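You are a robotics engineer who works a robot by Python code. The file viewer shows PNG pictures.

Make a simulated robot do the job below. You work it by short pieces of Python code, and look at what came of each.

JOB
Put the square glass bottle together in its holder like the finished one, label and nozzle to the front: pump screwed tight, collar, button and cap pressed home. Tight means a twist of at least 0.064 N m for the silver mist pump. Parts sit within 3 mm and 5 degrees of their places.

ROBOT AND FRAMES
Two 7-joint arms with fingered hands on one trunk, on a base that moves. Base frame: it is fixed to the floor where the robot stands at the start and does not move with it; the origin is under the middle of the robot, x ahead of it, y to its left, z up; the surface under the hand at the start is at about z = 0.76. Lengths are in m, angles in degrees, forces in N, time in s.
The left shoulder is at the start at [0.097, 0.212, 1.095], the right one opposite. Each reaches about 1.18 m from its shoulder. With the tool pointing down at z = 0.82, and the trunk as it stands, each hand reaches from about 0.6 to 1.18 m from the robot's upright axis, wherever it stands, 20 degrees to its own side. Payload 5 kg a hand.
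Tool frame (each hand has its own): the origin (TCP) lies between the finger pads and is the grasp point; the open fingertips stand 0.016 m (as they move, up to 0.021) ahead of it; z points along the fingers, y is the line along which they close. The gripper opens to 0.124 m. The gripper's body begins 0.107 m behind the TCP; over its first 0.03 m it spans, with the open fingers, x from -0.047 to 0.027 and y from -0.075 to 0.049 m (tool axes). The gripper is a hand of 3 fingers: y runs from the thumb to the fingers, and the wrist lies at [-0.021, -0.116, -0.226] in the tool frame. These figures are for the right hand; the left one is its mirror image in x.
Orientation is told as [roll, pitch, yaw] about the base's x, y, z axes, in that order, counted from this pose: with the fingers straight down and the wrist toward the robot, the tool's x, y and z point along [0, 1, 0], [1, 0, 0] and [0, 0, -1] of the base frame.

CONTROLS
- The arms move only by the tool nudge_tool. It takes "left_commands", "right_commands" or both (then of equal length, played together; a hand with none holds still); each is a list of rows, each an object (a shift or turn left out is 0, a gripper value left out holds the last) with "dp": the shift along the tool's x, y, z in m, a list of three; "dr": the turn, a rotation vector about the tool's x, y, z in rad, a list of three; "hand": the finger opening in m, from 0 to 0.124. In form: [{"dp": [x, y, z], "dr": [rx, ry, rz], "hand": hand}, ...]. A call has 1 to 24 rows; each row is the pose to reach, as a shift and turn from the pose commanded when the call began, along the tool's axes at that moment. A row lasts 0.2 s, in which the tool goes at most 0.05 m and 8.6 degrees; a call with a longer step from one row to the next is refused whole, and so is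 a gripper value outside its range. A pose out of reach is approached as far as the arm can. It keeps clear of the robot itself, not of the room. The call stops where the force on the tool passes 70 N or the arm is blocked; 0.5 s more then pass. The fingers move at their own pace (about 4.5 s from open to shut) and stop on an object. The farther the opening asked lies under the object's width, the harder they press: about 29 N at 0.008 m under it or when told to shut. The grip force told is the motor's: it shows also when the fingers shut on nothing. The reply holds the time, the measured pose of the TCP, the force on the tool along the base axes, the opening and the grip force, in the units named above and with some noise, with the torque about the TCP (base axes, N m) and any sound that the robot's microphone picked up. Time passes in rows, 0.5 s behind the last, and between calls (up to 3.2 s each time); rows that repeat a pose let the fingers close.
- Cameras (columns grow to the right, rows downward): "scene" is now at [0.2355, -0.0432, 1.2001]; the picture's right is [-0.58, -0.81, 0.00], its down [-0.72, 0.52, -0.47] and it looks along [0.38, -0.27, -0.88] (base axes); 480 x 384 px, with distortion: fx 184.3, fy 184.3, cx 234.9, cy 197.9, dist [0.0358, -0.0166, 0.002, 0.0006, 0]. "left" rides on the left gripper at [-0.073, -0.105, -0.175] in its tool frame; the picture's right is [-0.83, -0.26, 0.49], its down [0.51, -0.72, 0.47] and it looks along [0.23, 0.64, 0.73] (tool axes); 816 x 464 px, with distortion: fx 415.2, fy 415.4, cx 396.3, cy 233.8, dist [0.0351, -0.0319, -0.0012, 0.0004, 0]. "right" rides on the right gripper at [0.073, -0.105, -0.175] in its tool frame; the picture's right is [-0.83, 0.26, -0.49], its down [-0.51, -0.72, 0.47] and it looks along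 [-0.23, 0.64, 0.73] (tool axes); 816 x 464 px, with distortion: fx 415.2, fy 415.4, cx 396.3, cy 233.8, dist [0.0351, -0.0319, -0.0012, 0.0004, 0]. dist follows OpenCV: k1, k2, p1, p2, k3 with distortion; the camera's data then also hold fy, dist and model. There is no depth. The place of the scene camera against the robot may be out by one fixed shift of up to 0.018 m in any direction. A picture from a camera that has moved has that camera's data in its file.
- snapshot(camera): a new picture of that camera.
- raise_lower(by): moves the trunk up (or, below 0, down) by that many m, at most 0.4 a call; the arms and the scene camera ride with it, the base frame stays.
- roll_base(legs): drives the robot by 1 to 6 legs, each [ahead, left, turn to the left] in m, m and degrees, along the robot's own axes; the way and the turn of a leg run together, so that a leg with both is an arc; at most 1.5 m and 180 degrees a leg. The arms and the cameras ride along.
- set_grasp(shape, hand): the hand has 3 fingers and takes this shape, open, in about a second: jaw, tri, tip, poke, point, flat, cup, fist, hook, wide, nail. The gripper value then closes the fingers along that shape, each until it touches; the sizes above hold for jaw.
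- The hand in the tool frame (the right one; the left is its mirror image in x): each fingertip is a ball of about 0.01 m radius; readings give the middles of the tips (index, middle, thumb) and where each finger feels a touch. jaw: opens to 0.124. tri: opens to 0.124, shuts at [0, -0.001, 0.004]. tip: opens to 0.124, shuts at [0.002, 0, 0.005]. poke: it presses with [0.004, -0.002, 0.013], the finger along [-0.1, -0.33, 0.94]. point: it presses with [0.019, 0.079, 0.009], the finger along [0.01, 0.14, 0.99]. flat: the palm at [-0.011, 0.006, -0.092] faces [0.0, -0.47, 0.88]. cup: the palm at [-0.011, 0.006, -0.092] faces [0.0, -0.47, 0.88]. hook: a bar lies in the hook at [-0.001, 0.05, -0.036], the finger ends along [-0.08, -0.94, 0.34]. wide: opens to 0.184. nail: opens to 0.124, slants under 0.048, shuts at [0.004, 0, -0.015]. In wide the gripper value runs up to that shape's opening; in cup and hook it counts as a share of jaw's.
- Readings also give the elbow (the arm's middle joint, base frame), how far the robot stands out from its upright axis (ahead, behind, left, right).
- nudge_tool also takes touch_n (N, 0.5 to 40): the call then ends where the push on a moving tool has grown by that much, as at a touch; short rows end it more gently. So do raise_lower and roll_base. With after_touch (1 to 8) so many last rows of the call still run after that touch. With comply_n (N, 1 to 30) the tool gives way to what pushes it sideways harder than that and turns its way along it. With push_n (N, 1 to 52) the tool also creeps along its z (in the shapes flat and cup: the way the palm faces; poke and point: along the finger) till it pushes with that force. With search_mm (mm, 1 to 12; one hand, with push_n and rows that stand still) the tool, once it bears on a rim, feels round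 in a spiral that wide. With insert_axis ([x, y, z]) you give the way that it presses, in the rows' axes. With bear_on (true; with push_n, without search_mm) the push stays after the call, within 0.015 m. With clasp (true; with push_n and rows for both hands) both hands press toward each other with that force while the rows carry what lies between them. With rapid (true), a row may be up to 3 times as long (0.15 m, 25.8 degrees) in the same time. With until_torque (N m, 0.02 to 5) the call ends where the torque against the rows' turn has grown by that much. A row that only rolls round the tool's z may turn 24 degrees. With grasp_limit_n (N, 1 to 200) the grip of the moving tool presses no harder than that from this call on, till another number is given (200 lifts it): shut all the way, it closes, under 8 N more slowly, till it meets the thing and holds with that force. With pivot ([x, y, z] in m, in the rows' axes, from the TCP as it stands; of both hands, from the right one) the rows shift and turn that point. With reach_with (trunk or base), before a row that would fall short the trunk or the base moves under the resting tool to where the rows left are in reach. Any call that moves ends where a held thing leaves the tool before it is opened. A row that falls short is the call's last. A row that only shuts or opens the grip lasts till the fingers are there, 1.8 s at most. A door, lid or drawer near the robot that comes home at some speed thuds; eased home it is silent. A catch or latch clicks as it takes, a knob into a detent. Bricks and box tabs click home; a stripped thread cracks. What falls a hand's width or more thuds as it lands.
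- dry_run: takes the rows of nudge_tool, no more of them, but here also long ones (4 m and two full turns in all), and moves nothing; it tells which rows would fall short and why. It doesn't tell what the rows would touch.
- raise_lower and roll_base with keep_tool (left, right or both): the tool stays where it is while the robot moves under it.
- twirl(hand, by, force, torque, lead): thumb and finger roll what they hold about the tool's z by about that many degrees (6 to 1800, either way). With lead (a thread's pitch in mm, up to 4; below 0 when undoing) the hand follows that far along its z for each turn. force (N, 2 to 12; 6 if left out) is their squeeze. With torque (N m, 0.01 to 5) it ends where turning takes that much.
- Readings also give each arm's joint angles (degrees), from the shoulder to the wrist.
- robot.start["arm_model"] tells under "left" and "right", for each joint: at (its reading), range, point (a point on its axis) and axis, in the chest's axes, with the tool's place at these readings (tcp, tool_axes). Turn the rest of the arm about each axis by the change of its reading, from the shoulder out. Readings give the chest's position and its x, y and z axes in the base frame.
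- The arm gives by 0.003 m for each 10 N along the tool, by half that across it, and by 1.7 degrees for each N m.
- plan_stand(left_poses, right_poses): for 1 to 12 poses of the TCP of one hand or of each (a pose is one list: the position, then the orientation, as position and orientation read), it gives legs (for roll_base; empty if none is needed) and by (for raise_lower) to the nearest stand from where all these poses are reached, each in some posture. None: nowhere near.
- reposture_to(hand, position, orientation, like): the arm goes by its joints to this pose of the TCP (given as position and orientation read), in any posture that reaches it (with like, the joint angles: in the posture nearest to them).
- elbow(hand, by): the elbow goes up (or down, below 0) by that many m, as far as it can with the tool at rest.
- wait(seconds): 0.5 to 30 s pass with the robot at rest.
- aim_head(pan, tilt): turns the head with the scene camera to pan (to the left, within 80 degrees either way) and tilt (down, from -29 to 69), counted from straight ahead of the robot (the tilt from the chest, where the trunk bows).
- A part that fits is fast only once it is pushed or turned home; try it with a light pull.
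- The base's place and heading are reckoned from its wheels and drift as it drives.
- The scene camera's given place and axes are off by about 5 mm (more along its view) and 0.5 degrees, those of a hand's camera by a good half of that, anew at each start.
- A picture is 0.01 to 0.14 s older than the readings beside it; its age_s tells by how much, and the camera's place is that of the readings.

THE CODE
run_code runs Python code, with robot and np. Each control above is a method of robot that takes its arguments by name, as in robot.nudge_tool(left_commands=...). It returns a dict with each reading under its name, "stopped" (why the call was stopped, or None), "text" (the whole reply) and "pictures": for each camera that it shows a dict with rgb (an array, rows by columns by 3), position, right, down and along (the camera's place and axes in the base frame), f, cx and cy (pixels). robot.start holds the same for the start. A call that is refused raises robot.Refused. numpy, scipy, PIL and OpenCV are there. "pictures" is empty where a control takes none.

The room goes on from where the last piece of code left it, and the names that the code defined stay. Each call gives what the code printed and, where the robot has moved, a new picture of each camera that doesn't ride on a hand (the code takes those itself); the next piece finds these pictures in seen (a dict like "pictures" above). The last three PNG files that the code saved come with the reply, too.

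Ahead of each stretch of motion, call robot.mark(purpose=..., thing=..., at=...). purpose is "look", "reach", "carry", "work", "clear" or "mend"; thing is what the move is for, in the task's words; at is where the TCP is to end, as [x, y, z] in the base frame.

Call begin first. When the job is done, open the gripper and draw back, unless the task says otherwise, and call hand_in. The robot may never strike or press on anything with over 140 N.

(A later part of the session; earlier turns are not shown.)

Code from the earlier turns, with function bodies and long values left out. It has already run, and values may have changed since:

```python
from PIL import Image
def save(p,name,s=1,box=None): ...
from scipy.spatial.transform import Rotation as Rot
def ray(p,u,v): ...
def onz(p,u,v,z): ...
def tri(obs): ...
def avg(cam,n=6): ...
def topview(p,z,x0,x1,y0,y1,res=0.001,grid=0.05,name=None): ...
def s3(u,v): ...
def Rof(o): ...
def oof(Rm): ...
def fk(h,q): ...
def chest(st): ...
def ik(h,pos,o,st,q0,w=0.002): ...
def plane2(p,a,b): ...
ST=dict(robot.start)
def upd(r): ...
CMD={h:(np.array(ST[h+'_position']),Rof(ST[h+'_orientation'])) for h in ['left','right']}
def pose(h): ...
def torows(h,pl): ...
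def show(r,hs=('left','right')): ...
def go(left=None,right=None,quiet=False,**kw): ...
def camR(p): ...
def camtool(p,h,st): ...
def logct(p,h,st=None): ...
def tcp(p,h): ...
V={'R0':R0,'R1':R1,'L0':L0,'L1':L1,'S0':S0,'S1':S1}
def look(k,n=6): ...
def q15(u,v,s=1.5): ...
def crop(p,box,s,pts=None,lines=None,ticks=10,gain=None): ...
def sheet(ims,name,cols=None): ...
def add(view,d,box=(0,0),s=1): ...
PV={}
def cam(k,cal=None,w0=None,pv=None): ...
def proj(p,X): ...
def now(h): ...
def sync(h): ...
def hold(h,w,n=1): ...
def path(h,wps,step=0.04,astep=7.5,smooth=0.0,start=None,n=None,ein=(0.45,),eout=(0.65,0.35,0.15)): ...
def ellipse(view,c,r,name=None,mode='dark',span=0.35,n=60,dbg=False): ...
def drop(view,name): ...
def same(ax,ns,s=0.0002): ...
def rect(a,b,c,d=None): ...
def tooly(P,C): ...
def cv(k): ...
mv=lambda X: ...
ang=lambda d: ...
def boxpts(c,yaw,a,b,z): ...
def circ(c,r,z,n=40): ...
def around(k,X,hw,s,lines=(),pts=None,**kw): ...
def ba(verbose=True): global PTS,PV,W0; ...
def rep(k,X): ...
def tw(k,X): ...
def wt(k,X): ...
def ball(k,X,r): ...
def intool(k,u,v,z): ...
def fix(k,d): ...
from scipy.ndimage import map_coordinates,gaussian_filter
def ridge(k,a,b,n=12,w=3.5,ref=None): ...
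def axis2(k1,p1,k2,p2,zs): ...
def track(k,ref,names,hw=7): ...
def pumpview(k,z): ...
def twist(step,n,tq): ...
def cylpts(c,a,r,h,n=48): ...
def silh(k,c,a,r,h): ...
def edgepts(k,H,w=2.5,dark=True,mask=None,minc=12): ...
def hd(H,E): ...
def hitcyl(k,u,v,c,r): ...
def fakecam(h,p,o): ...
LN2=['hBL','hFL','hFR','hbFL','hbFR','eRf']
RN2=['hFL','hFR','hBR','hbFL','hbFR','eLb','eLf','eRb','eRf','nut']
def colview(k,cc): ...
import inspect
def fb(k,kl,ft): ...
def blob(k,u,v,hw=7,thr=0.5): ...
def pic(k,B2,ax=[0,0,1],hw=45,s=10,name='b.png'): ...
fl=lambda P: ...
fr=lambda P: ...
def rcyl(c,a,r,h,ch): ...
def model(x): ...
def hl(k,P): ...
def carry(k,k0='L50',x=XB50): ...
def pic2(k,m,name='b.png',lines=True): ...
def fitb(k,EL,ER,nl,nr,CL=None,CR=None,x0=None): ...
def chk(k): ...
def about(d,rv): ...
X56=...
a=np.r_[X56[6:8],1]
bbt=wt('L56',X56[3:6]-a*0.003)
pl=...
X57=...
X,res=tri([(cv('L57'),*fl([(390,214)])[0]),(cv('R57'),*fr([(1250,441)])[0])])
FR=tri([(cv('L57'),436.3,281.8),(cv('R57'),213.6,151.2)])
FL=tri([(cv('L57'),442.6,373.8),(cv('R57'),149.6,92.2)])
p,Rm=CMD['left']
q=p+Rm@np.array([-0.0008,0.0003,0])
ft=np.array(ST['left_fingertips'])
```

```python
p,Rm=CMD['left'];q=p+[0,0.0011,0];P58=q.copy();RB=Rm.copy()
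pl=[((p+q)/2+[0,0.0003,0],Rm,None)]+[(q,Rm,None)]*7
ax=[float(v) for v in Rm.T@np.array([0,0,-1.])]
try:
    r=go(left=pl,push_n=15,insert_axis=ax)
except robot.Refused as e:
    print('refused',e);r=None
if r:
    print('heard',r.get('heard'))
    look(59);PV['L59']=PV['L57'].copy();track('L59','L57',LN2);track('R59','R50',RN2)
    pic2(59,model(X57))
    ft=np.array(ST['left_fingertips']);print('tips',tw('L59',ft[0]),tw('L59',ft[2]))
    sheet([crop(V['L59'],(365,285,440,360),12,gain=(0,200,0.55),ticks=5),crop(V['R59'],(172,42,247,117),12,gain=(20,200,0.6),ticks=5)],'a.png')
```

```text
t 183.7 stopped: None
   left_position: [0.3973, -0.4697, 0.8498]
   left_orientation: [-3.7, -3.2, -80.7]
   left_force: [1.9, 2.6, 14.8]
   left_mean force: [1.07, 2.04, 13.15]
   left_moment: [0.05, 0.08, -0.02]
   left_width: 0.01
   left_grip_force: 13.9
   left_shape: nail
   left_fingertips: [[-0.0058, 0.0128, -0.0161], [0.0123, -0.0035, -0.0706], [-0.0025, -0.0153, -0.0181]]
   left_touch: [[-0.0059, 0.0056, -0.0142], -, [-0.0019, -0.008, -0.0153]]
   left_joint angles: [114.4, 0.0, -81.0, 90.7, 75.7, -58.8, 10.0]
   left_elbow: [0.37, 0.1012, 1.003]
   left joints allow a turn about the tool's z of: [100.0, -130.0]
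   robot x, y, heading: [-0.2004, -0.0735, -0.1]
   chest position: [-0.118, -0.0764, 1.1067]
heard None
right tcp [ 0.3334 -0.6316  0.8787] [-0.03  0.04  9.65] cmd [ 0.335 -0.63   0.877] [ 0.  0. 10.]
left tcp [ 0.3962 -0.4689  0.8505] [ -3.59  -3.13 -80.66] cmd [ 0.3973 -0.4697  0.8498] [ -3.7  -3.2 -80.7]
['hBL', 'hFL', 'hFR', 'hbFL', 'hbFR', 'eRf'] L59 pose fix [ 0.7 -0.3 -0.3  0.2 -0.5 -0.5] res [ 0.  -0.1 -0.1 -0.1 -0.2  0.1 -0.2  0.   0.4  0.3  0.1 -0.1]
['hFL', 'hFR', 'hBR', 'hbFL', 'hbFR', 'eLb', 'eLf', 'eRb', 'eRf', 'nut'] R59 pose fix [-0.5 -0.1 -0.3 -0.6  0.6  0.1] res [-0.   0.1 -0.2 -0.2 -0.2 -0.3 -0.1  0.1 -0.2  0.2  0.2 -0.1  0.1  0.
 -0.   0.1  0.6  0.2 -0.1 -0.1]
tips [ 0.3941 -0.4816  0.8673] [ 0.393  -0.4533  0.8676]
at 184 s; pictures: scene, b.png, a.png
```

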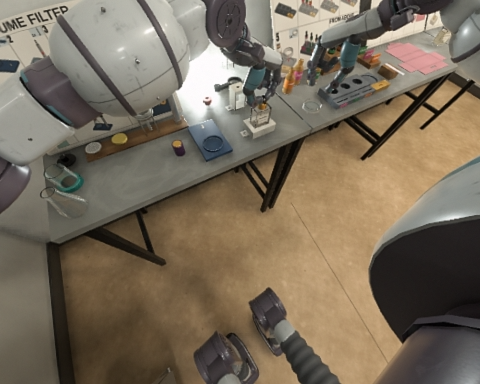

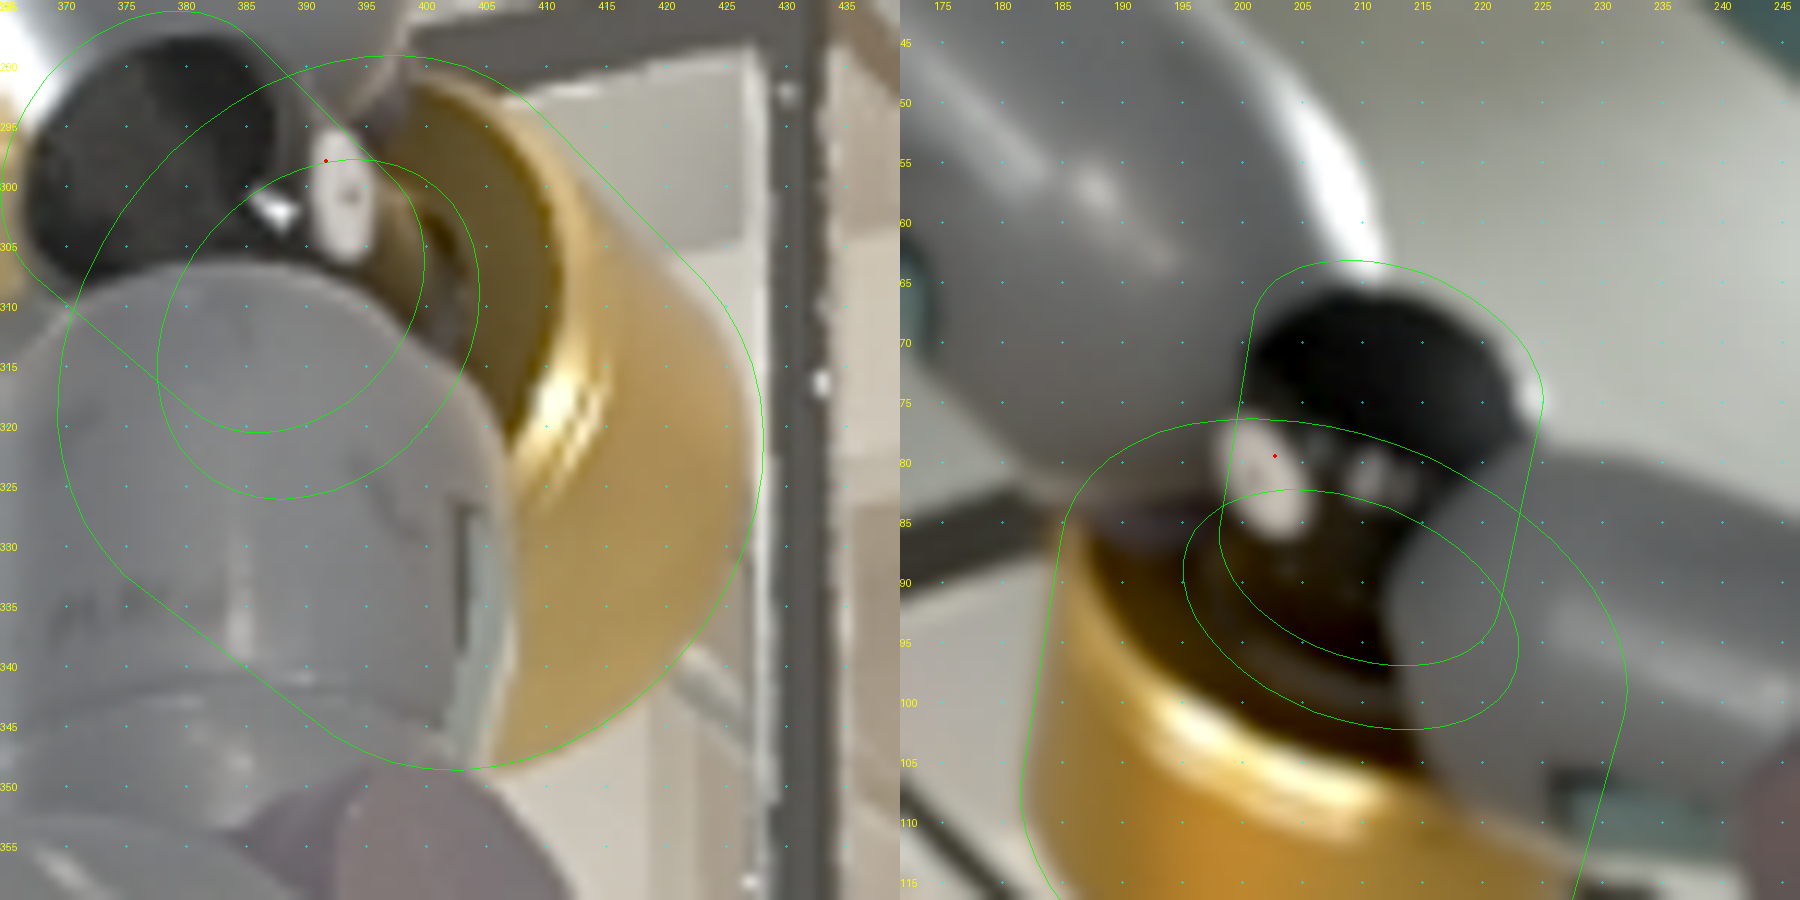

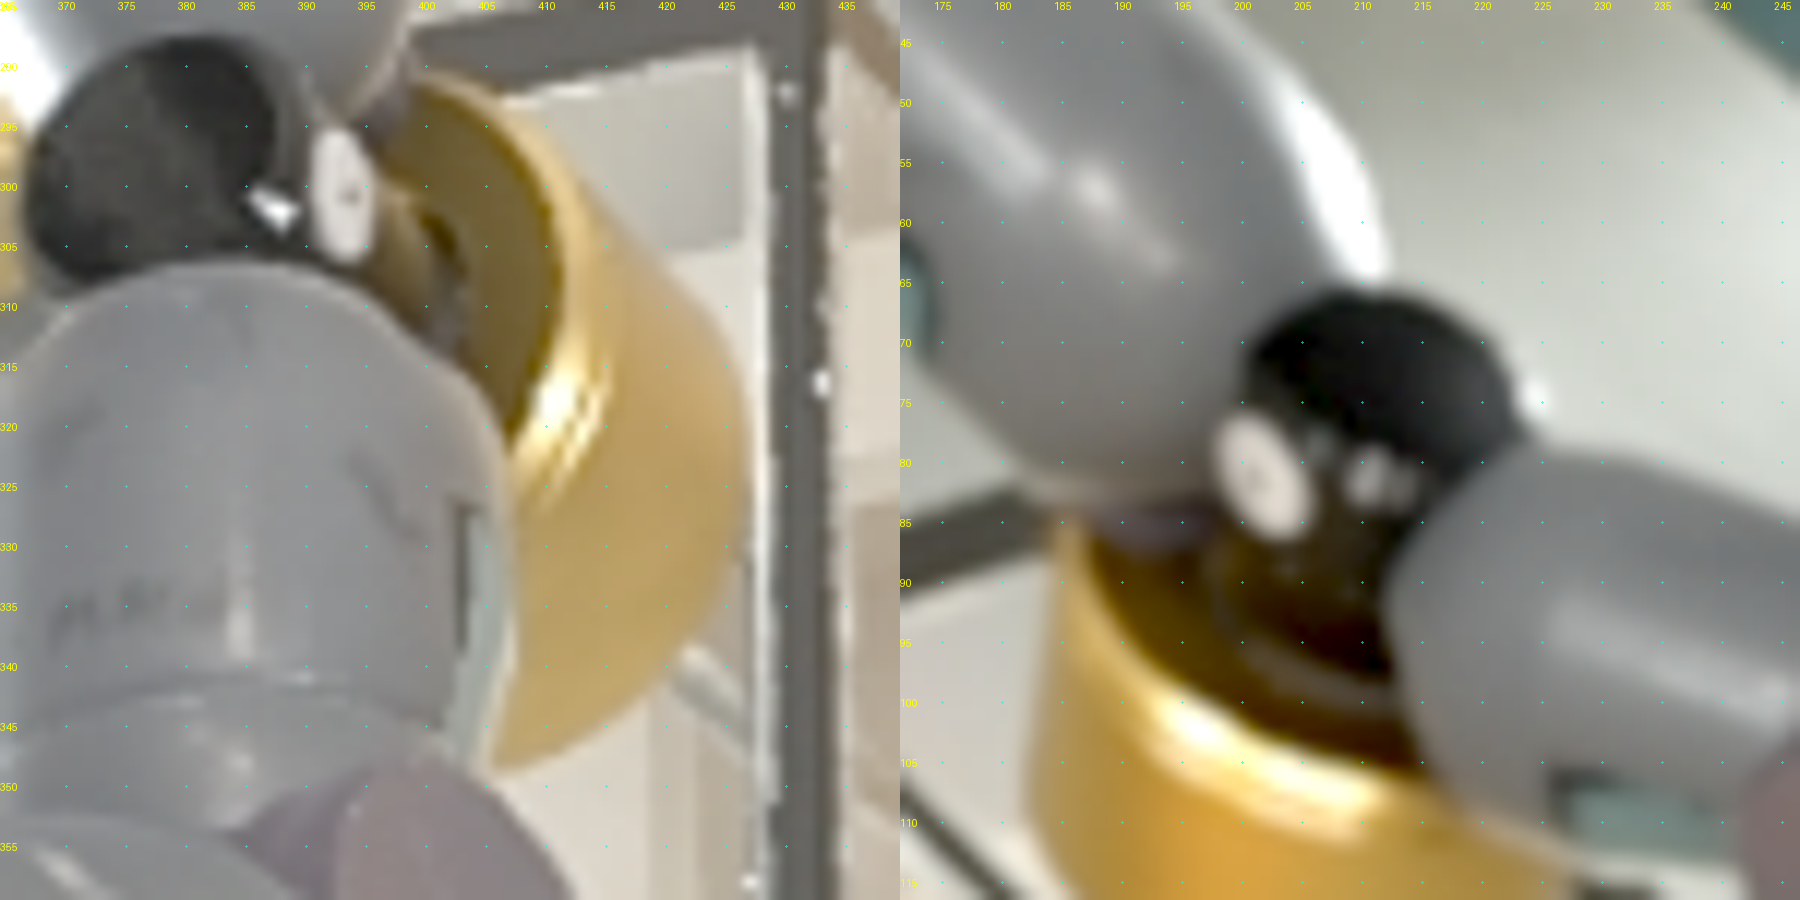

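```python
X59=fitb(59,fl([(70,290),(35,250),(23,195),(35,130),(80,70),(150,40),(215,36),(275,55),(400,180),(428,235),(433,285),(420,335)]),fr([(1245,360),(1280,315),(1330,292),(1385,288),(1440,302),(1495,340),(1525,390),(1235,615),(1270,650),(1325,674),(1385,683)]),fl([(350,196)])[0],fr([(1259,479)])[0],fl([(420,68),(480,85),(540,128),(610,205),(680,280),(735,355),(757,460),(748,560),(700,660),(620,735),(520,770)]),fr([(1050,540),(1036,640),(1022,750),(1028,820),(1060,885)]))
pic2(59,model(X59))
X,res=tri([(cv('L59'),*fl([(350,196)])[0]),(cv('R59'),*fr([(1259,479)])[0])]);print(X,res,ang(X-X59[:3]),np.linalg.norm((X-X59[:3])[:2]))
print([k for k in V])
```

```text
59 top [ 0.3929 -0.4688  0.8723] bottom [ 0.3939 -0.4693  0.8589] off mm [-0.25 -0.98  1.9 ] tilt [-4.1  2. ] az 164.9 cam [-0.11 -0.28  0.09  0.11  0.3   0.01] rms 1.13
[ 0.3869 -0.4673  0.868 ] [array([0., 0.]), array([ 0., -0.])] 171.67213520106796 0.007338200531722888
['R0', 'R1', 'L0', 'L1', 'S0', 'S1', 'R2', 'L2', 'S2', 'R3', 'L3', 'S3', 'R4', 'L4', 'S4', 'R5', 'L5', 'S5', 'R6', 'L6', 'S6', 'R7', 'L7', 'S7', 'R8', 'L8', 'S8', 'R9', 'L9', 'S9', 'R10', 'L10', 'S10', 'R11', 'L11', 'S11', 'R12', 'L12', 'S12', 'R13', 'L13', 'S13', 'R14', 'L14', 'S14', 'R15', 'L15', 'S15', 'R16', 'L16', 'S16', 'R17', 'L17', 'S17', 'R18', 'L18', 'S18', 'R19', 'L19', 'S19', 'R20', 'L20', 'S20', 'R21', 'L21', 'S21', 'R22', 'L22', 'S22', 'R23', 'L23', 'S23', 'R24', 'L24', 'S24', 'R25', 'L25', 'S25', 'R26', 'L26', 'S26', 'R27', 'L27', 'S27', 'R28', 'L28', 'S28', 'R29', 'L29', 'S29', 'L29b', 'R29b', 'S29b', 'R30', 'L30', 'S30', 'R31', 'L31', 'S31', 'R32', 'L32', 'S32', 'R33', 'L33', 'S33', 'R34', 'L34', 'S34', 'R35', 'L35', 'S35', 'R36', 'L36', 'S36', 'R37', 'L37', 'S37', 'R38', 'L38', 'S38', 'R39', 'L39', 'S39', 'R40', 'L40', 'S40',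 'R41', 'L41', 'S41', 'R42', 'L42', 'S42', 'R43', 'L43', 'S43', 'R44', 'L44', 'S44', 'R45', 'L45', 'S45', 'R46', 'L46', 'S46', 'R47', 'L47', 'S47', 'R48', 'L48', 'S48', 'R49', 'L49', 'S49', 'R50', 'L50', 'S50', 'R51', 'L51', 'S51', 'R52', 'L52', 'S52', 'R53', 'L53', 'S53', 'R54', 'L54', 'S54', 'R55', 'L55', 'S55', 'R56', 'L56', 'S56', 'R57', 'L57', 'S57', 'R58', 'L58', 'S58', 'R59', 'L59', 'S59']
at 184 s; pictures: b.png
```

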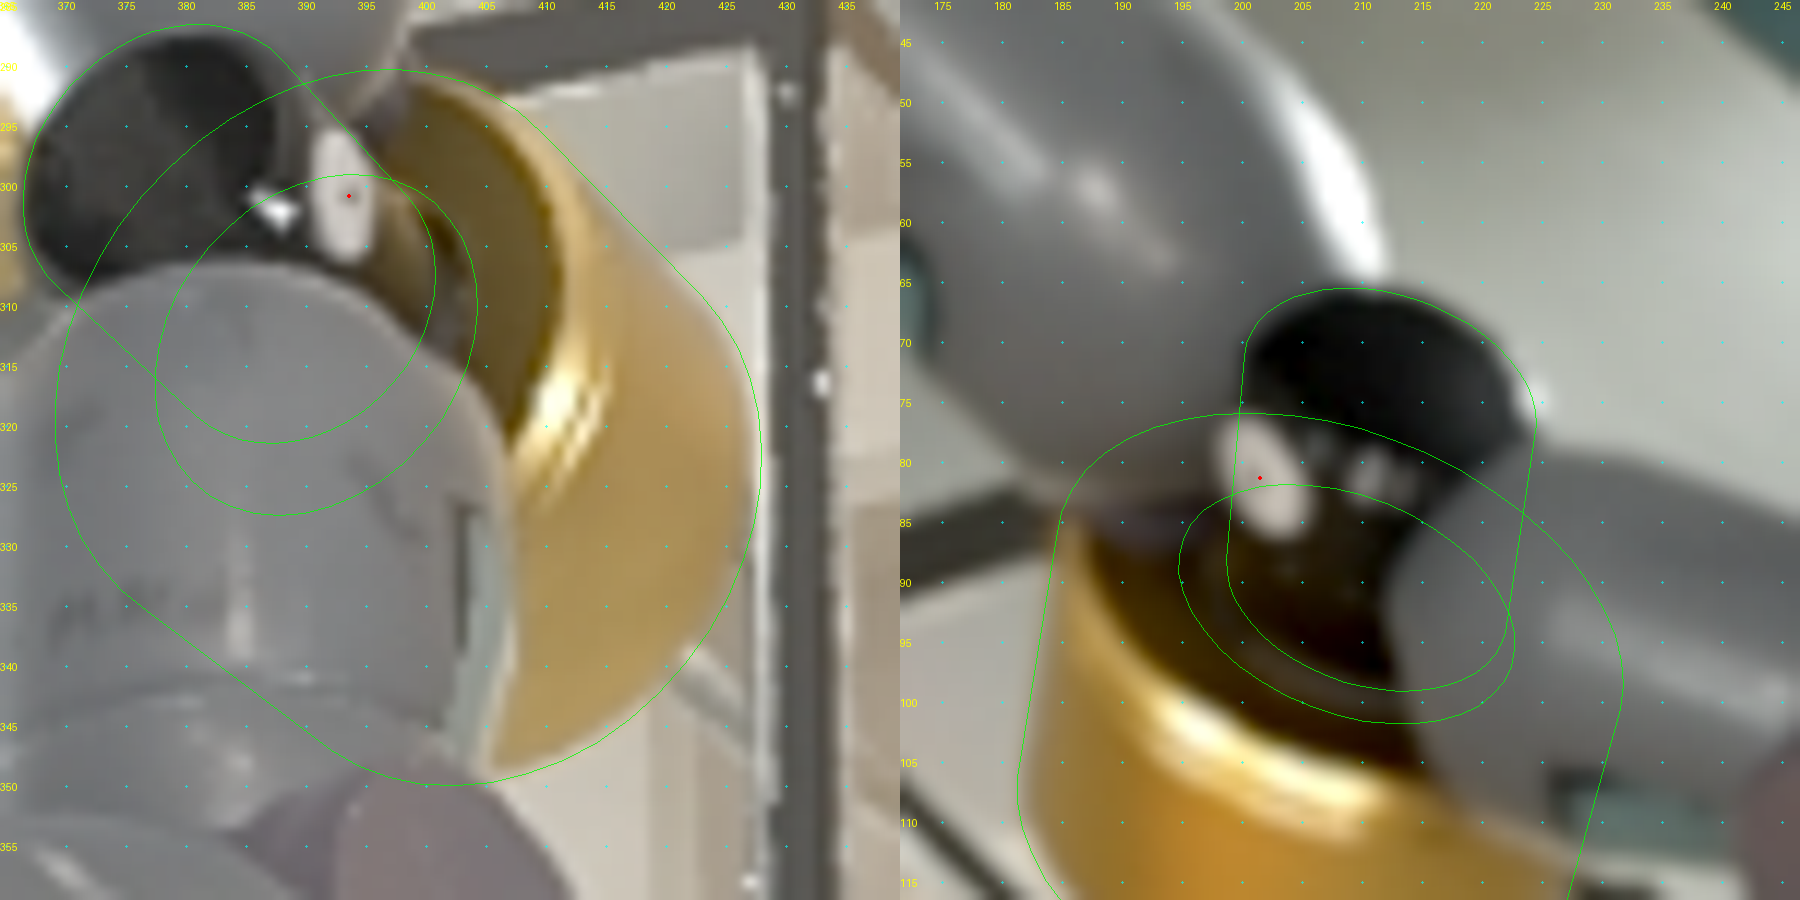

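```python
p,Rm=CMD['left']
r=go(left=[(p+[0,0,dz],Rm,None) for dz in (0.002,0.005,0.0075,0.0088,0.0088,0.0088)])
sync('left')
look(60);PV['L60']=PV['L57'].copy();track('L60','L57',LN2);track('R60','R50',RN2)
sheet([crop(V['L60'],(365,285,440,360),12,gain=(0,200,0.55),ticks=5),crop(V['R60'],(172,42,247,117),12,gain=(20,200,0.6),ticks=5)],'a.png')
for k,uv in (('R50',(201,63.6)),('R53',(201.8,73.3)),('R56',(200.9,78.3)),('R57',(200.7,78.3)),('R58',(202.9,79)),('R59',(201.4,81.4)),('R60',(201,80))):
    print(k,blob(k,*uv,thr=.75))
```

```text
t 184.9 stopped: None
   left_position: [0.3972, -0.4703, 0.8525]
   left_orientation: [-3.6, -2.9, -80.8]
   left_force: [1.1, 0.2, 1.8]
   left_mean force: [0.89, 1.22, 2.32]
   left_moment: [-0.01, 0.03, -0.04]
   left_width: 0.0086
   left_grip_force: 14.2
   left_shape: nail
   left_fingertips: [[-0.0061, 0.0128, -0.0157], [0.0123, -0.0035, -0.0706], [-0.0038, -0.0148, -0.0182]]
   left_touch: [[-0.0049, 0.0066, -0.0161], -, [-0.0037, -0.007, -0.0159]]
   left_joint angles: [114.5, -0.1, -80.9, 90.7, 75.8, -59.1, 10.0]
   left_elbow: [0.37, 0.0984, 1.0072]
   left joints allow a turn about the tool's z of: [100.0, -130.0]
   robot x, y, heading: [-0.2005, -0.0735, -0.1]
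   chest position: [-0.1177, -0.0774, 1.1056]
right tcp [ 0.3339 -0.6322  0.8782] [0.01 0.06 9.64] cmd [ 0.335 -0.63   0.877] [ 0.  0. 10.]
left tcp [ 0.3967 -0.4713  0.8513] [ -3.57  -2.89 -80.78] cmd [ 0.3967 -0.4713  0.8513] [ -3.57  -2.89 -80.78]
['hBL', 'hFL', 'hFR', 'hbFL', 'hbFR', 'eRf'] L60 pose fix [ 0.1  1.3  0.2  0.4 -0.1  1.2] res [ 0.3  0.   0.1  0.1 -0.2 -0.1  0.   0.2  0.1 -0.1 -0.5 -0.1]
['hFL', 'hFR', 'hBR', 'hbFL', 'hbFR', 'eLb', 'eLf', 'eRb', 'eRf', 'nut'] R60 pose fix [-0.3 -0.1 -0.4 -0.2  0.8  0. ] res [ 0.2 -0.1  0.   0.  -0.1  0.1 -0.1  0.  -0.   0.  -0.1 -0.   0.   0.1
 -0.1 -0.   0.   0.   0.1 -0. ]
R50 (array([201.6323,  63.8008]), array([2.8593, 4.9238]), np.float64(61.884395159898574))
R53 (array([202.1859,  73.2559]), array([2.7427, 4.8147]), np.float64(58.00989405896052))
R56 (array([201.3574,  78.2376]), array([2.5212, 4.8423]), np.float64(60.914354965807455))
R57 (array([201.1697,  78.1347]), array([2.5903, 4.8965]), np.float64(58.763098105676555))
R58 (array([202.9736,  78.8911]), array([2.5079, 4.6479]), np.float64(62.945884324967096))
R59 (array([201.9036,  81.2461]), array([2.3488, 4.6297]), np.float64(62.610321904447254))
R60 (array([201.4594,  81.4949]), array([2.4545, 4.5823]), np.float64(59.50496109994233))
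at 185 s; pictures: scene, a.png
```

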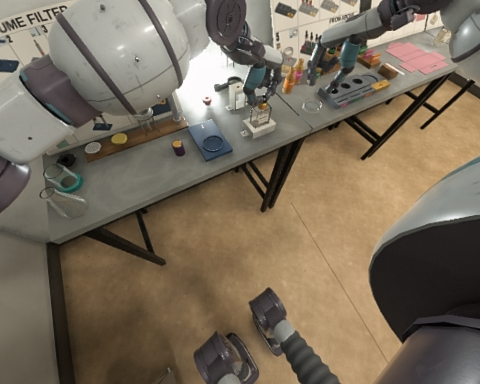

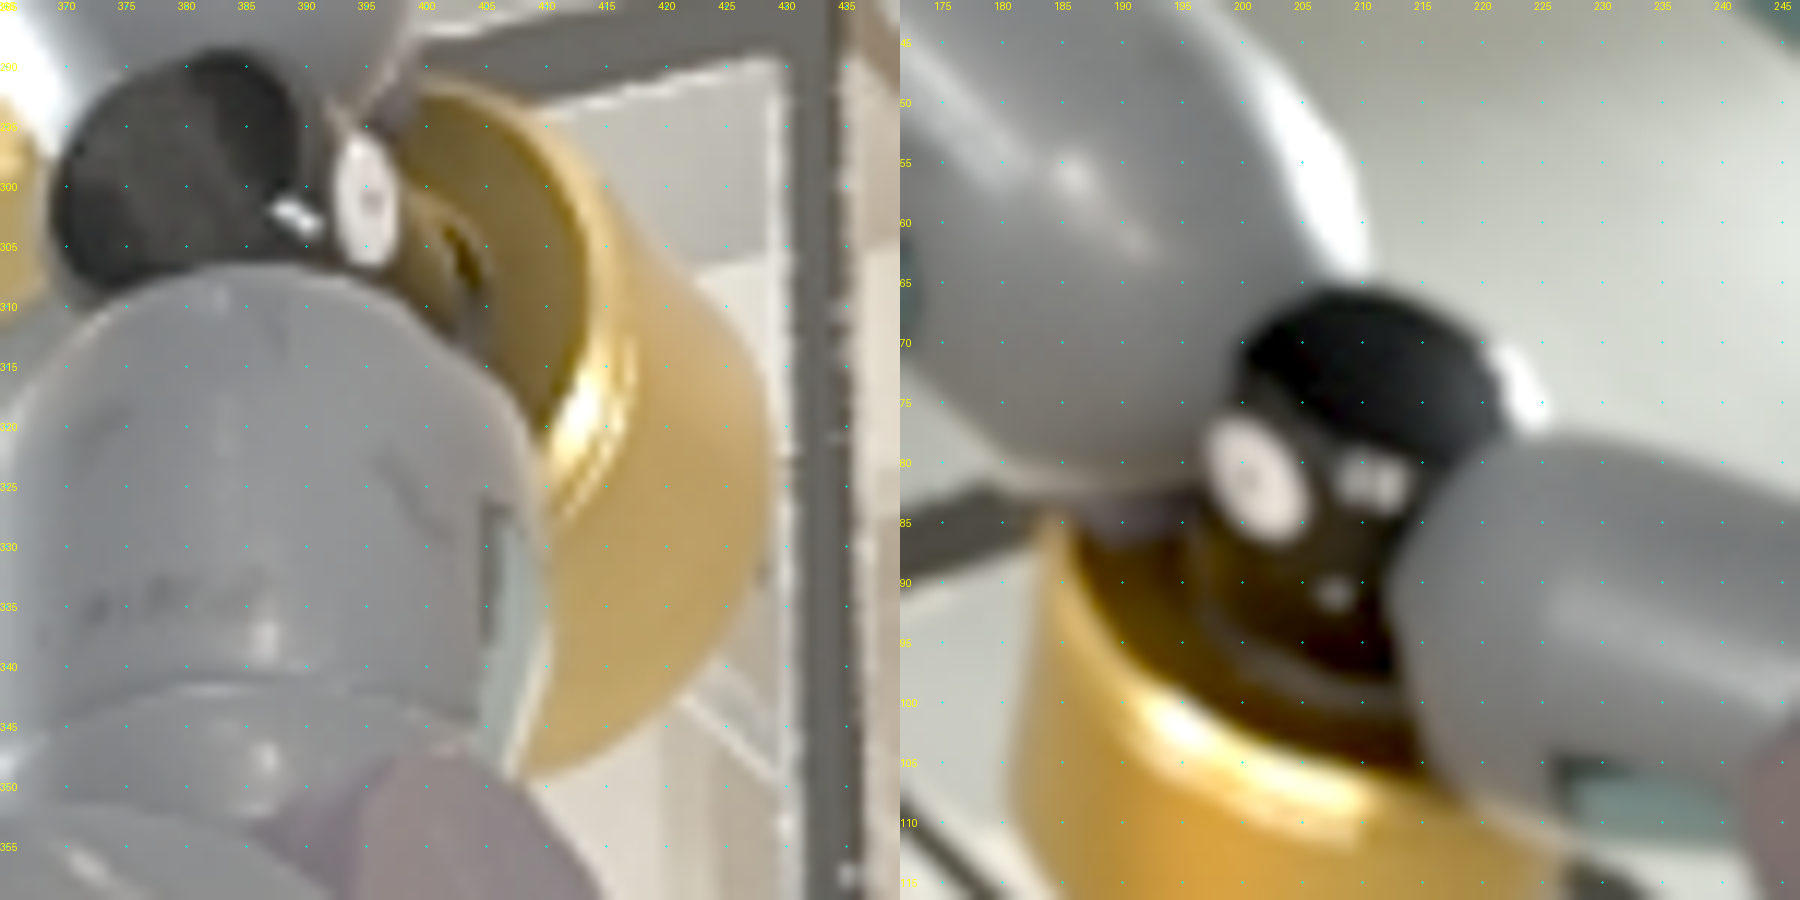

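```python
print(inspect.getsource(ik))
fd=np.array([0.1,-0.33,0.94]);fd/=np.linalg.norm(fd);pp=np.array([-0.004,-0.002,0.013])
R0=Rof([0,0,-81]);w=R0@fd;axr=np.cross(w,[0,0,-1]);RP=Rot.from_rotvec(axr/np.linalg.norm(axr)*np.arccos(-w[2])).as_matrix()@R0
print(oof(RP),RP@fd)
BTOP=np.array([0.3939,-0.4686,0.8718])
err=tw('L60',[0,0,0])-CMD['left'][0];print(err)
tp=BTOP+[0,0,0.014]-RP@pp;tp[:2]-=err[:2];print(tp)
p,Rm=CMD['left']
pl=[(p,Rm,0.02)]*2+path('left',[(p+[0,0,0.026],Rm),(tp,RP)],step=0.012,astep=6,smooth=0.7)
for q in pl: print(q[0].round(4),oof(q[1]).round(1))
d=robot.dry_run(left_commands=torows('left',pl));print(d['text'][:600])
print(ik('left',tp,oof(RP),ST,ST['left_joint angles']))
```

```text
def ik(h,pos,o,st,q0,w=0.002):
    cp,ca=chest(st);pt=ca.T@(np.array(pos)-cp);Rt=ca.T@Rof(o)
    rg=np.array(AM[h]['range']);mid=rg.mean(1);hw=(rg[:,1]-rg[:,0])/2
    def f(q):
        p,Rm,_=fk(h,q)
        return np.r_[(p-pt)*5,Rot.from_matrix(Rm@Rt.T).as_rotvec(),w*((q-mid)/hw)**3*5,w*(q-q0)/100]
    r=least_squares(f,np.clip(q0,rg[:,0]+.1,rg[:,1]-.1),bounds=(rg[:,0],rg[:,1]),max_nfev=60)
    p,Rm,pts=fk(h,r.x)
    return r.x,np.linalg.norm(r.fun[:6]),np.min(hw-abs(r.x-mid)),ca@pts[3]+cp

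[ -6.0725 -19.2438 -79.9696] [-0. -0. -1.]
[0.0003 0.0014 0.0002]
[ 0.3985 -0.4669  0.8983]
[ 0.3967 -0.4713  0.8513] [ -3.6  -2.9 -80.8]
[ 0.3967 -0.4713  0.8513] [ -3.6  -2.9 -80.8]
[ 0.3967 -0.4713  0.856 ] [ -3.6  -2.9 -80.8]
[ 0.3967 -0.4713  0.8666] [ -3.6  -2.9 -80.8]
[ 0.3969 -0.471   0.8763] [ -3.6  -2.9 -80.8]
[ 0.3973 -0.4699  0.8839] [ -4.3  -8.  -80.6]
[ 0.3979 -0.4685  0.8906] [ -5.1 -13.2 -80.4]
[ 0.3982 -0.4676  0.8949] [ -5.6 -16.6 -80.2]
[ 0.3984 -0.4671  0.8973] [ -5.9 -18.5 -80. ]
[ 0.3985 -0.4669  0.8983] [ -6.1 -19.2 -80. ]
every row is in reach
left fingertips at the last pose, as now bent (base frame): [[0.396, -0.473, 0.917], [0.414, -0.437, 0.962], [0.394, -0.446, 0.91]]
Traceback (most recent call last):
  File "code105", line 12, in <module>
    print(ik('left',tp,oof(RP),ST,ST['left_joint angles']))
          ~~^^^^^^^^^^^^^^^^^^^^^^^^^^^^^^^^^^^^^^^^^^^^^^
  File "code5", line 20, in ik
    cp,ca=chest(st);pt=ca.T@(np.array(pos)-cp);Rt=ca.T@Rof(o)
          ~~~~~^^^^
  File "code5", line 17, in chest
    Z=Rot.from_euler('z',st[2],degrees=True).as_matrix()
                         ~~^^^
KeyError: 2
at 185 s; pictures: scene
```

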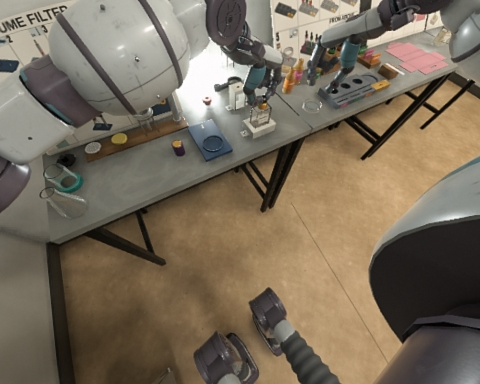

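```python
st=[-0.2004,-0.0735,-0.1,0.0]
q0=np.array(ST['left_joint angles'])
for P_,o in ((CMD['left'][0],oof(CMD['left'][1])),(tp,oof(RP)),(tp-[0,0,0.018],oof(RP))):
    q,e,mg,el=ik('left',P_,o,st,q0);cp,ca=chest(st);pts=fk('left',q)[2];print(q.round(0),round(e,4),round(mg),el,[(ca@x+cp).round(3) for x in pts[4:]])
```

```text
[114.  -1. -80.  90.  75. -60.   9.] 0.0 22 [0.3661 0.0954 1.0024] [array([ 0.404, -0.044,  1.019]), array([ 0.411, -0.34 ,  1.069]), array([ 0.414, -0.376,  1.027])]
[109.   5. -75.  97.  72. -48.   9.] 0.0 28 [0.359  0.1481 0.9655] [array([0.399, 0.011, 0.993]), array([ 0.411, -0.279,  1.07 ]), array([ 0.414, -0.325,  1.039])]
[107.   6. -75.  97.  71. -48.   9.] 0.0 29 [0.3553 0.149  0.9532] [array([0.397, 0.011, 0.978]), array([ 0.411, -0.279,  1.052]), array([ 0.414, -0.325,  1.021])]
at 185 s; pictures: none, as the robot has not moved
```

```python
robot.mark(purpose='reach',thing='button (top, to press it home)',at=[float(v) for v in tp])
r=go(left=pl)
look(61);PV['L61']=PV['L57'].copy();track('L61','L57',LN2);track('R61','R50',RN2)
m=model(X57);sheet([around('L61',BTOP-[0,0,.008],38,12,gain=(0,200,0.55),ticks=5),crop(V['R61'],(172,42,247,117),12,gain=(20,200,0.6),ticks=5)],'b.png')
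print(proj(cv('L61'),BTOP-[0,0,.008]))
sheet([Image.fromarray(V['L61']['rgb']),Image.fromarray(V['R61']['rgb'])],'a.png',1)
```

```text
t 188.1 stopped: None
   left_position: [0.3983, -0.4669, 0.8987]
   left_orientation: [-6.0, -19.3, -80.2]
   left_force: [1.0, 0.0, -0.2]
   left_moment: [-0.01, -0.01, -0.01]
   left_width: 0.0191
   left_grip_force: 0.0
   left_shape: nail
   left_fingertips: [[-0.0051, 0.0205, -0.0137], [0.0113, -0.0046, -0.0572], [-0.0028, -0.0208, -0.0157]]
   left_joint angles: [109.5, 6.1, -75.5, 97.9, 73.1, -47.9, 9.4]
   left_elbow: [0.361, 0.1506, 0.9719]
   left joints allow a turn about the tool's z of: [170.0, -160.0]
   robot x, y, heading: [-0.2005, -0.0735, -0.1]
   chest position: [-0.1177, -0.0776, 1.1057]
right tcp [ 0.3338 -0.6324  0.878 ] [0.03 0.06 9.64] cmd [ 0.335 -0.63   0.877] [ 0.  0. 10.]
left tcp [ 0.3979 -0.4658  0.8994] [ -6.12 -19.2  -80.15] cmd [ 0.3985 -0.4669  0.8983] [ -6.07 -19.24 -79.97]
['hFR', 'hbFR'] L61 pose fix [ 0.2  1.  -0.4  1.6 -0.2  0.3] res [-0.1 -0.5  0.1  0.9]
['hFL', 'hFR', 'hBR', 'hbFL', 'hbFR', 'eLb', 'eLf', 'eRb', 'eRf', 'nut'] R61 pose fix [-0.4 -0.1 -0.3 -0.4  0.7  0.2] res [-0.  -0.   0.  -0.  -0.  -0.  -0.   0.1  0.   0.1  0.  -0.   0.   0.
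 -0.  -0.  -0.  -0.  -0.   0. ]
[[428.2617 349.6732]]
at 188 s; pictures: scene, b.png, a.png
```

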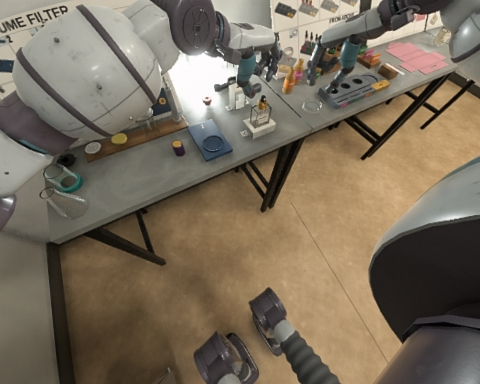

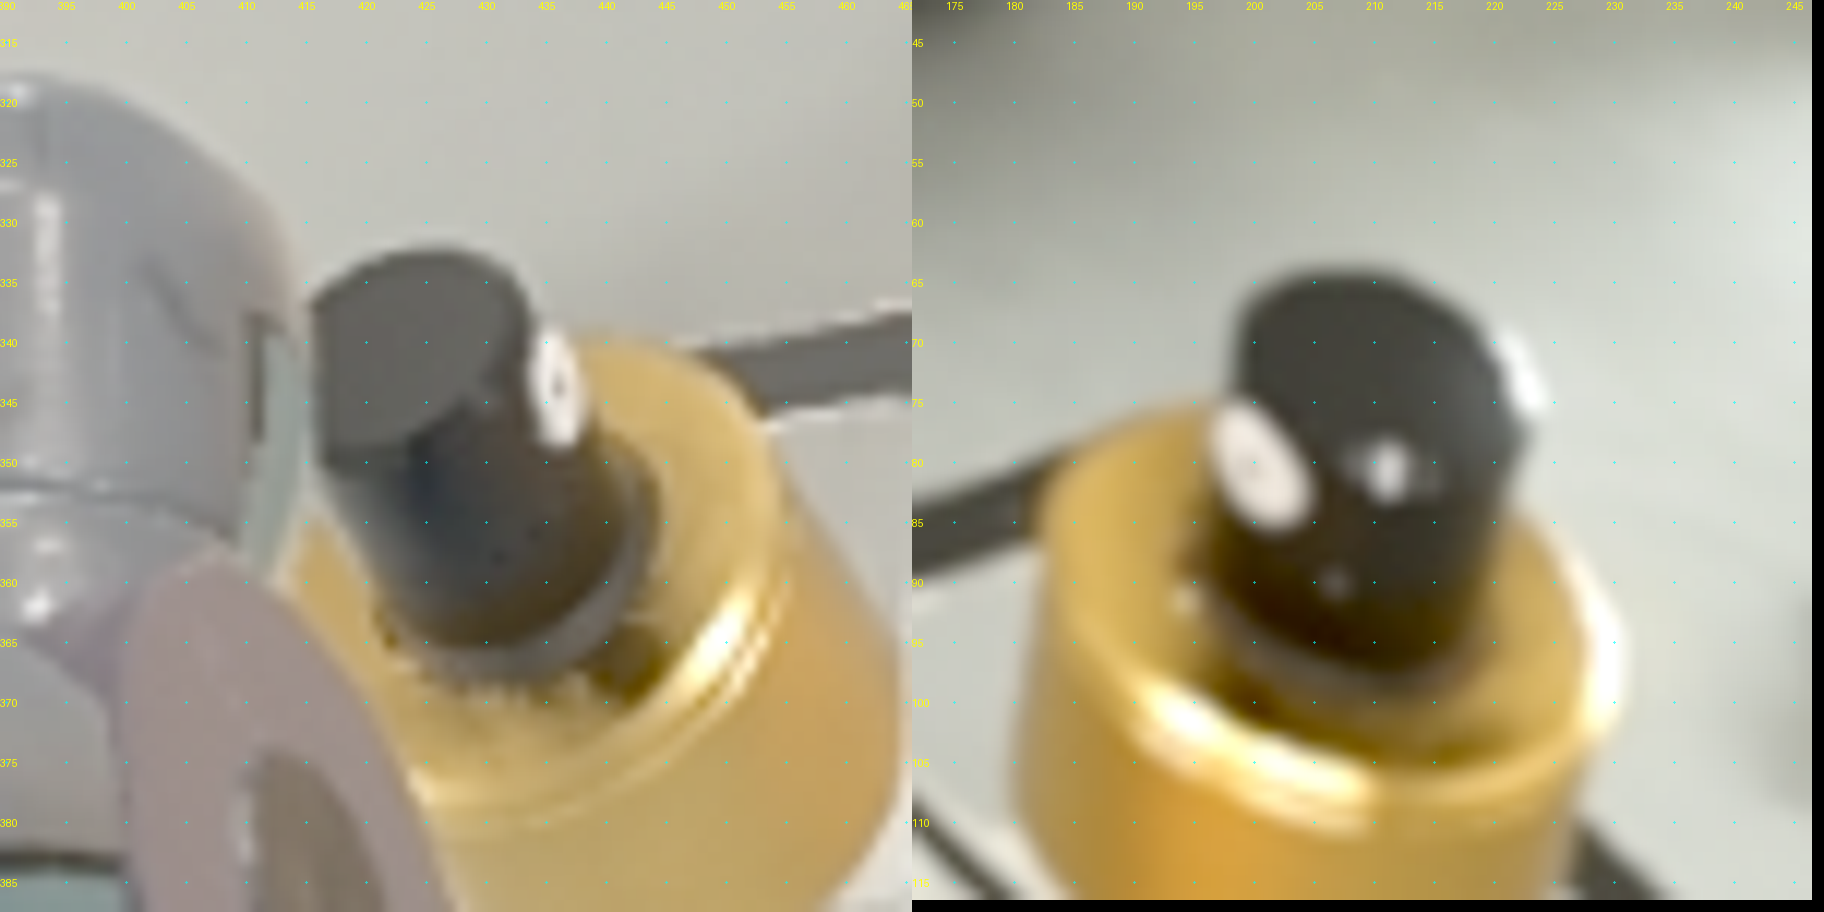

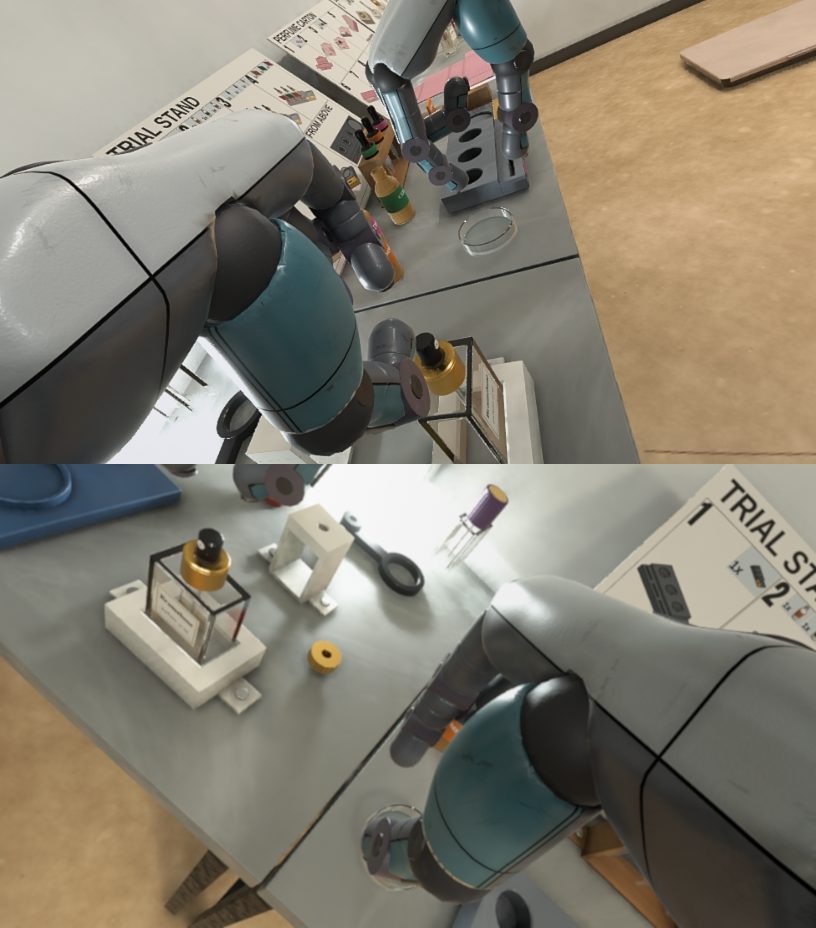

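```python
fl2=lambda P,o=(390,312):np.array([[o[0]+x/12-.5,o[1]+y/12-.5] for x,y in P]);fr2=lambda P:fr([(x-12,y) for x,y in P])
EL=fl2([(315,300),(355,268),(400,251),(450,245),(495,258),(525,290),(610,450),(625,510),(612,565),(570,615),(510,648),(450,650),(400,620),(370,570),(330,490)])
ER=fr2([(1232,380),(1240,315),(1275,280),(1330,266),(1390,268),(1450,292),(1500,335),(1530,410),(1518,480),(1500,560),(1478,635),(1440,668),(1385,677),(1320,665),(1260,635),(1215,580)])
CL=fl2([(590,328),(650,335),(710,358),(755,405),(790,470),(840,550),(885,640),(902,730),(885,820),(835,895)])
CRr=fr2([(1200,400),(1130,418),(1070,460),(1040,520),(1028,620),(1012,740),(1016,810),(1055,880),(1530,520),(1580,570),(1585,790)])
X61=fitb(61,EL,ER,fl2([(559,386)])[0],fr2([(1256,467)])[0],CL,CRr)
m=model(X61)
sheet([crop(V['L61'],(390,312,465,387),12,gain=(0,200,0.55),ticks=5,lines=[hl('L61',m[n]) for n in ('hole','col','but')],pts=proj(cv('L61'),m['nz'])),crop(V['R61'],(172,42,247,117),12,gain=(20,200,0.6),ticks=5,lines=[hl('R61',m[n]) for n in ('hole','col','but')],pts=proj(cv('R61'),m['nz']))],'b.png')
X,res=tri([(cv('L61'),*fl2([(559,386)])[0]),(cv('R61'),*fr2([(1256,467)])[0])]);print(X,res,ang(X-X61[:3]),np.linalg.norm((X-X61[:3])[:2]))
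print(blob('R61',200.2,80.4,thr=.75),blob('L61',436,343.6,thr=.8))
# predicted ellipse of the nozzle disc for several headings
for az in (165,169,173,177):
    d=np.array([np.cos(np.radians(az)),np.sin(np.radians(az)),0]);o=[]
    for k in ('R61','L61'):
        q=proj(cv(k),cylpts(X,d,0.0026,0)[0][:-1]);w,e=np.linalg.eigh(np.cov(q.T));o.append((np.sqrt(2*w).round(2),round(ang(e[:,1]),1)))
    print(az,o)
```

```text
61 top [ 0.3934 -0.4687  0.8718] bottom [ 0.3943 -0.4683  0.8584] off mm [0.18 0.01 1.39] tilt [-4.  -1.9] az 169.5 cam [-0.11  0.03 -0.19  0.07  0.36  0.02] rms 1.04
[ 0.3872 -0.4674  0.8677] [array([-0., -0.]), array([-0.,  0.])] 172.61104430083267 0.0069892817605339
(array([200.1835,  80.1508]), array([2.5062, 5.0168]), np.float64(57.794919088237684)) (array([436.0348, 343.4944]), array([1.6217, 4.5189]), np.float64(82.37222754202547))
165 [(array([2.41, 5.31]), np.float64(67.0)), (array([2.16, 4.98]), np.float64(84.3))]
169 [(array([2.57, 5.35]), np.float64(63.4)), (array([1.97, 4.99]), np.float64(81.0))]
173 [(array([2.71, 5.4 ]), np.float64(59.8)), (array([1.77, 4.99]), np.float64(77.9))]
177 [(array([2.85, 5.44]), np.float64(56.2)), (array([1.57, 4.99]), np.float64(74.8))]
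at 188 s; pictures: b.png
```

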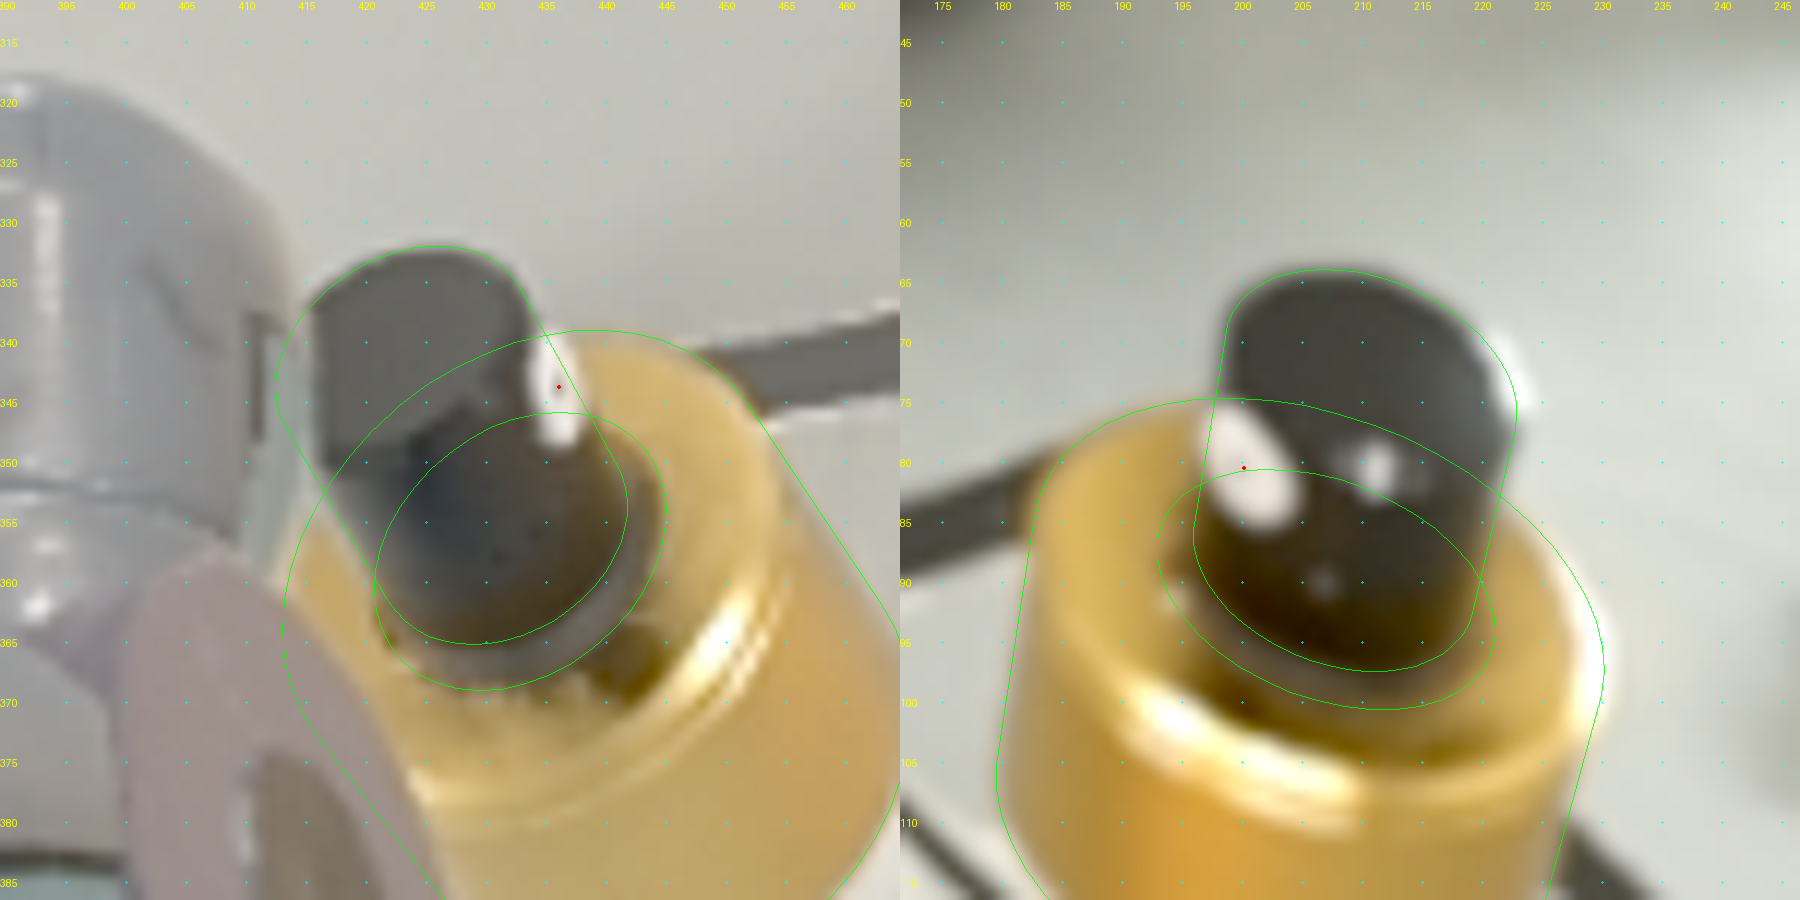

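```python
look(62,n=24);PV['L62']=PV['L61'].copy();PV['R62']=PV['R61'].copy()
for c in 'LR':
    for f in ('position','right','down','along'): V[c+'62'][f]=V[c+'61'][f]
    V[c+'62'].pop('Rm',None)
def hole(k,u,v):
    g=V[k]['rgb'].astype(float).mean(2);from scipy.ndimage import gaussian_laplace
    Lg=gaussian_laplace(g[int(v)-8:int(v)+9,int(u)-8:int(u)+9],0.6)
    yy,xx=np.mgrid[-1.2:1.21:.02,-1.2:1.21:.02];w=map_coordinates(Lg,[yy+v-int(v)+8,xx+u-int(u)+8],order=3);i=np.unravel_index(w.argmax(),w.shape)
    w2=map_coordinates(g,[yy+v,xx+u],order=3);w2[xx**2+yy**2>.8]=999;j=np.unravel_index(w2.argmin(),w.shape)
    return np.array([u+xx[i],v+yy[i]]),np.array([u+xx[j],v+yy[j]])
print(hole('R62',200.2,80.4),hole('L62',436.1,343.7))
a=crop(V['L62'],(410,328,446,370),22,gain=(0,255,1),ticks=2);b=crop(V['R62'],(192,60,228,102),22,gain=(0,255,1),ticks=2)
sheet([a,b],'b.png')
sheet([crop(V['L62'],(429,337,443,351),50,gain=(100,230,1),ticks=1),crop(V['R62'],(193,73,207,87),50,gain=(150,215,1),ticks=1)],'a.png')
```

```text
right tcp [ 0.3338 -0.6324  0.878 ] [0.03 0.06 9.64] cmd [ 0.335 -0.63   0.877] [ 0.  0. 10.]
left tcp [ 0.3979 -0.4658  0.8994] [ -6.12 -19.2  -80.15] cmd [ 0.3985 -0.4669  0.8983] [ -6.07 -19.24 -79.97]
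(array([199.92,  80.5 ]), array([199.64,  80.62])) (array([436.06, 343.82]), array([436.06, 343.84]))
at 188 s; pictures: b.png, a.png
```

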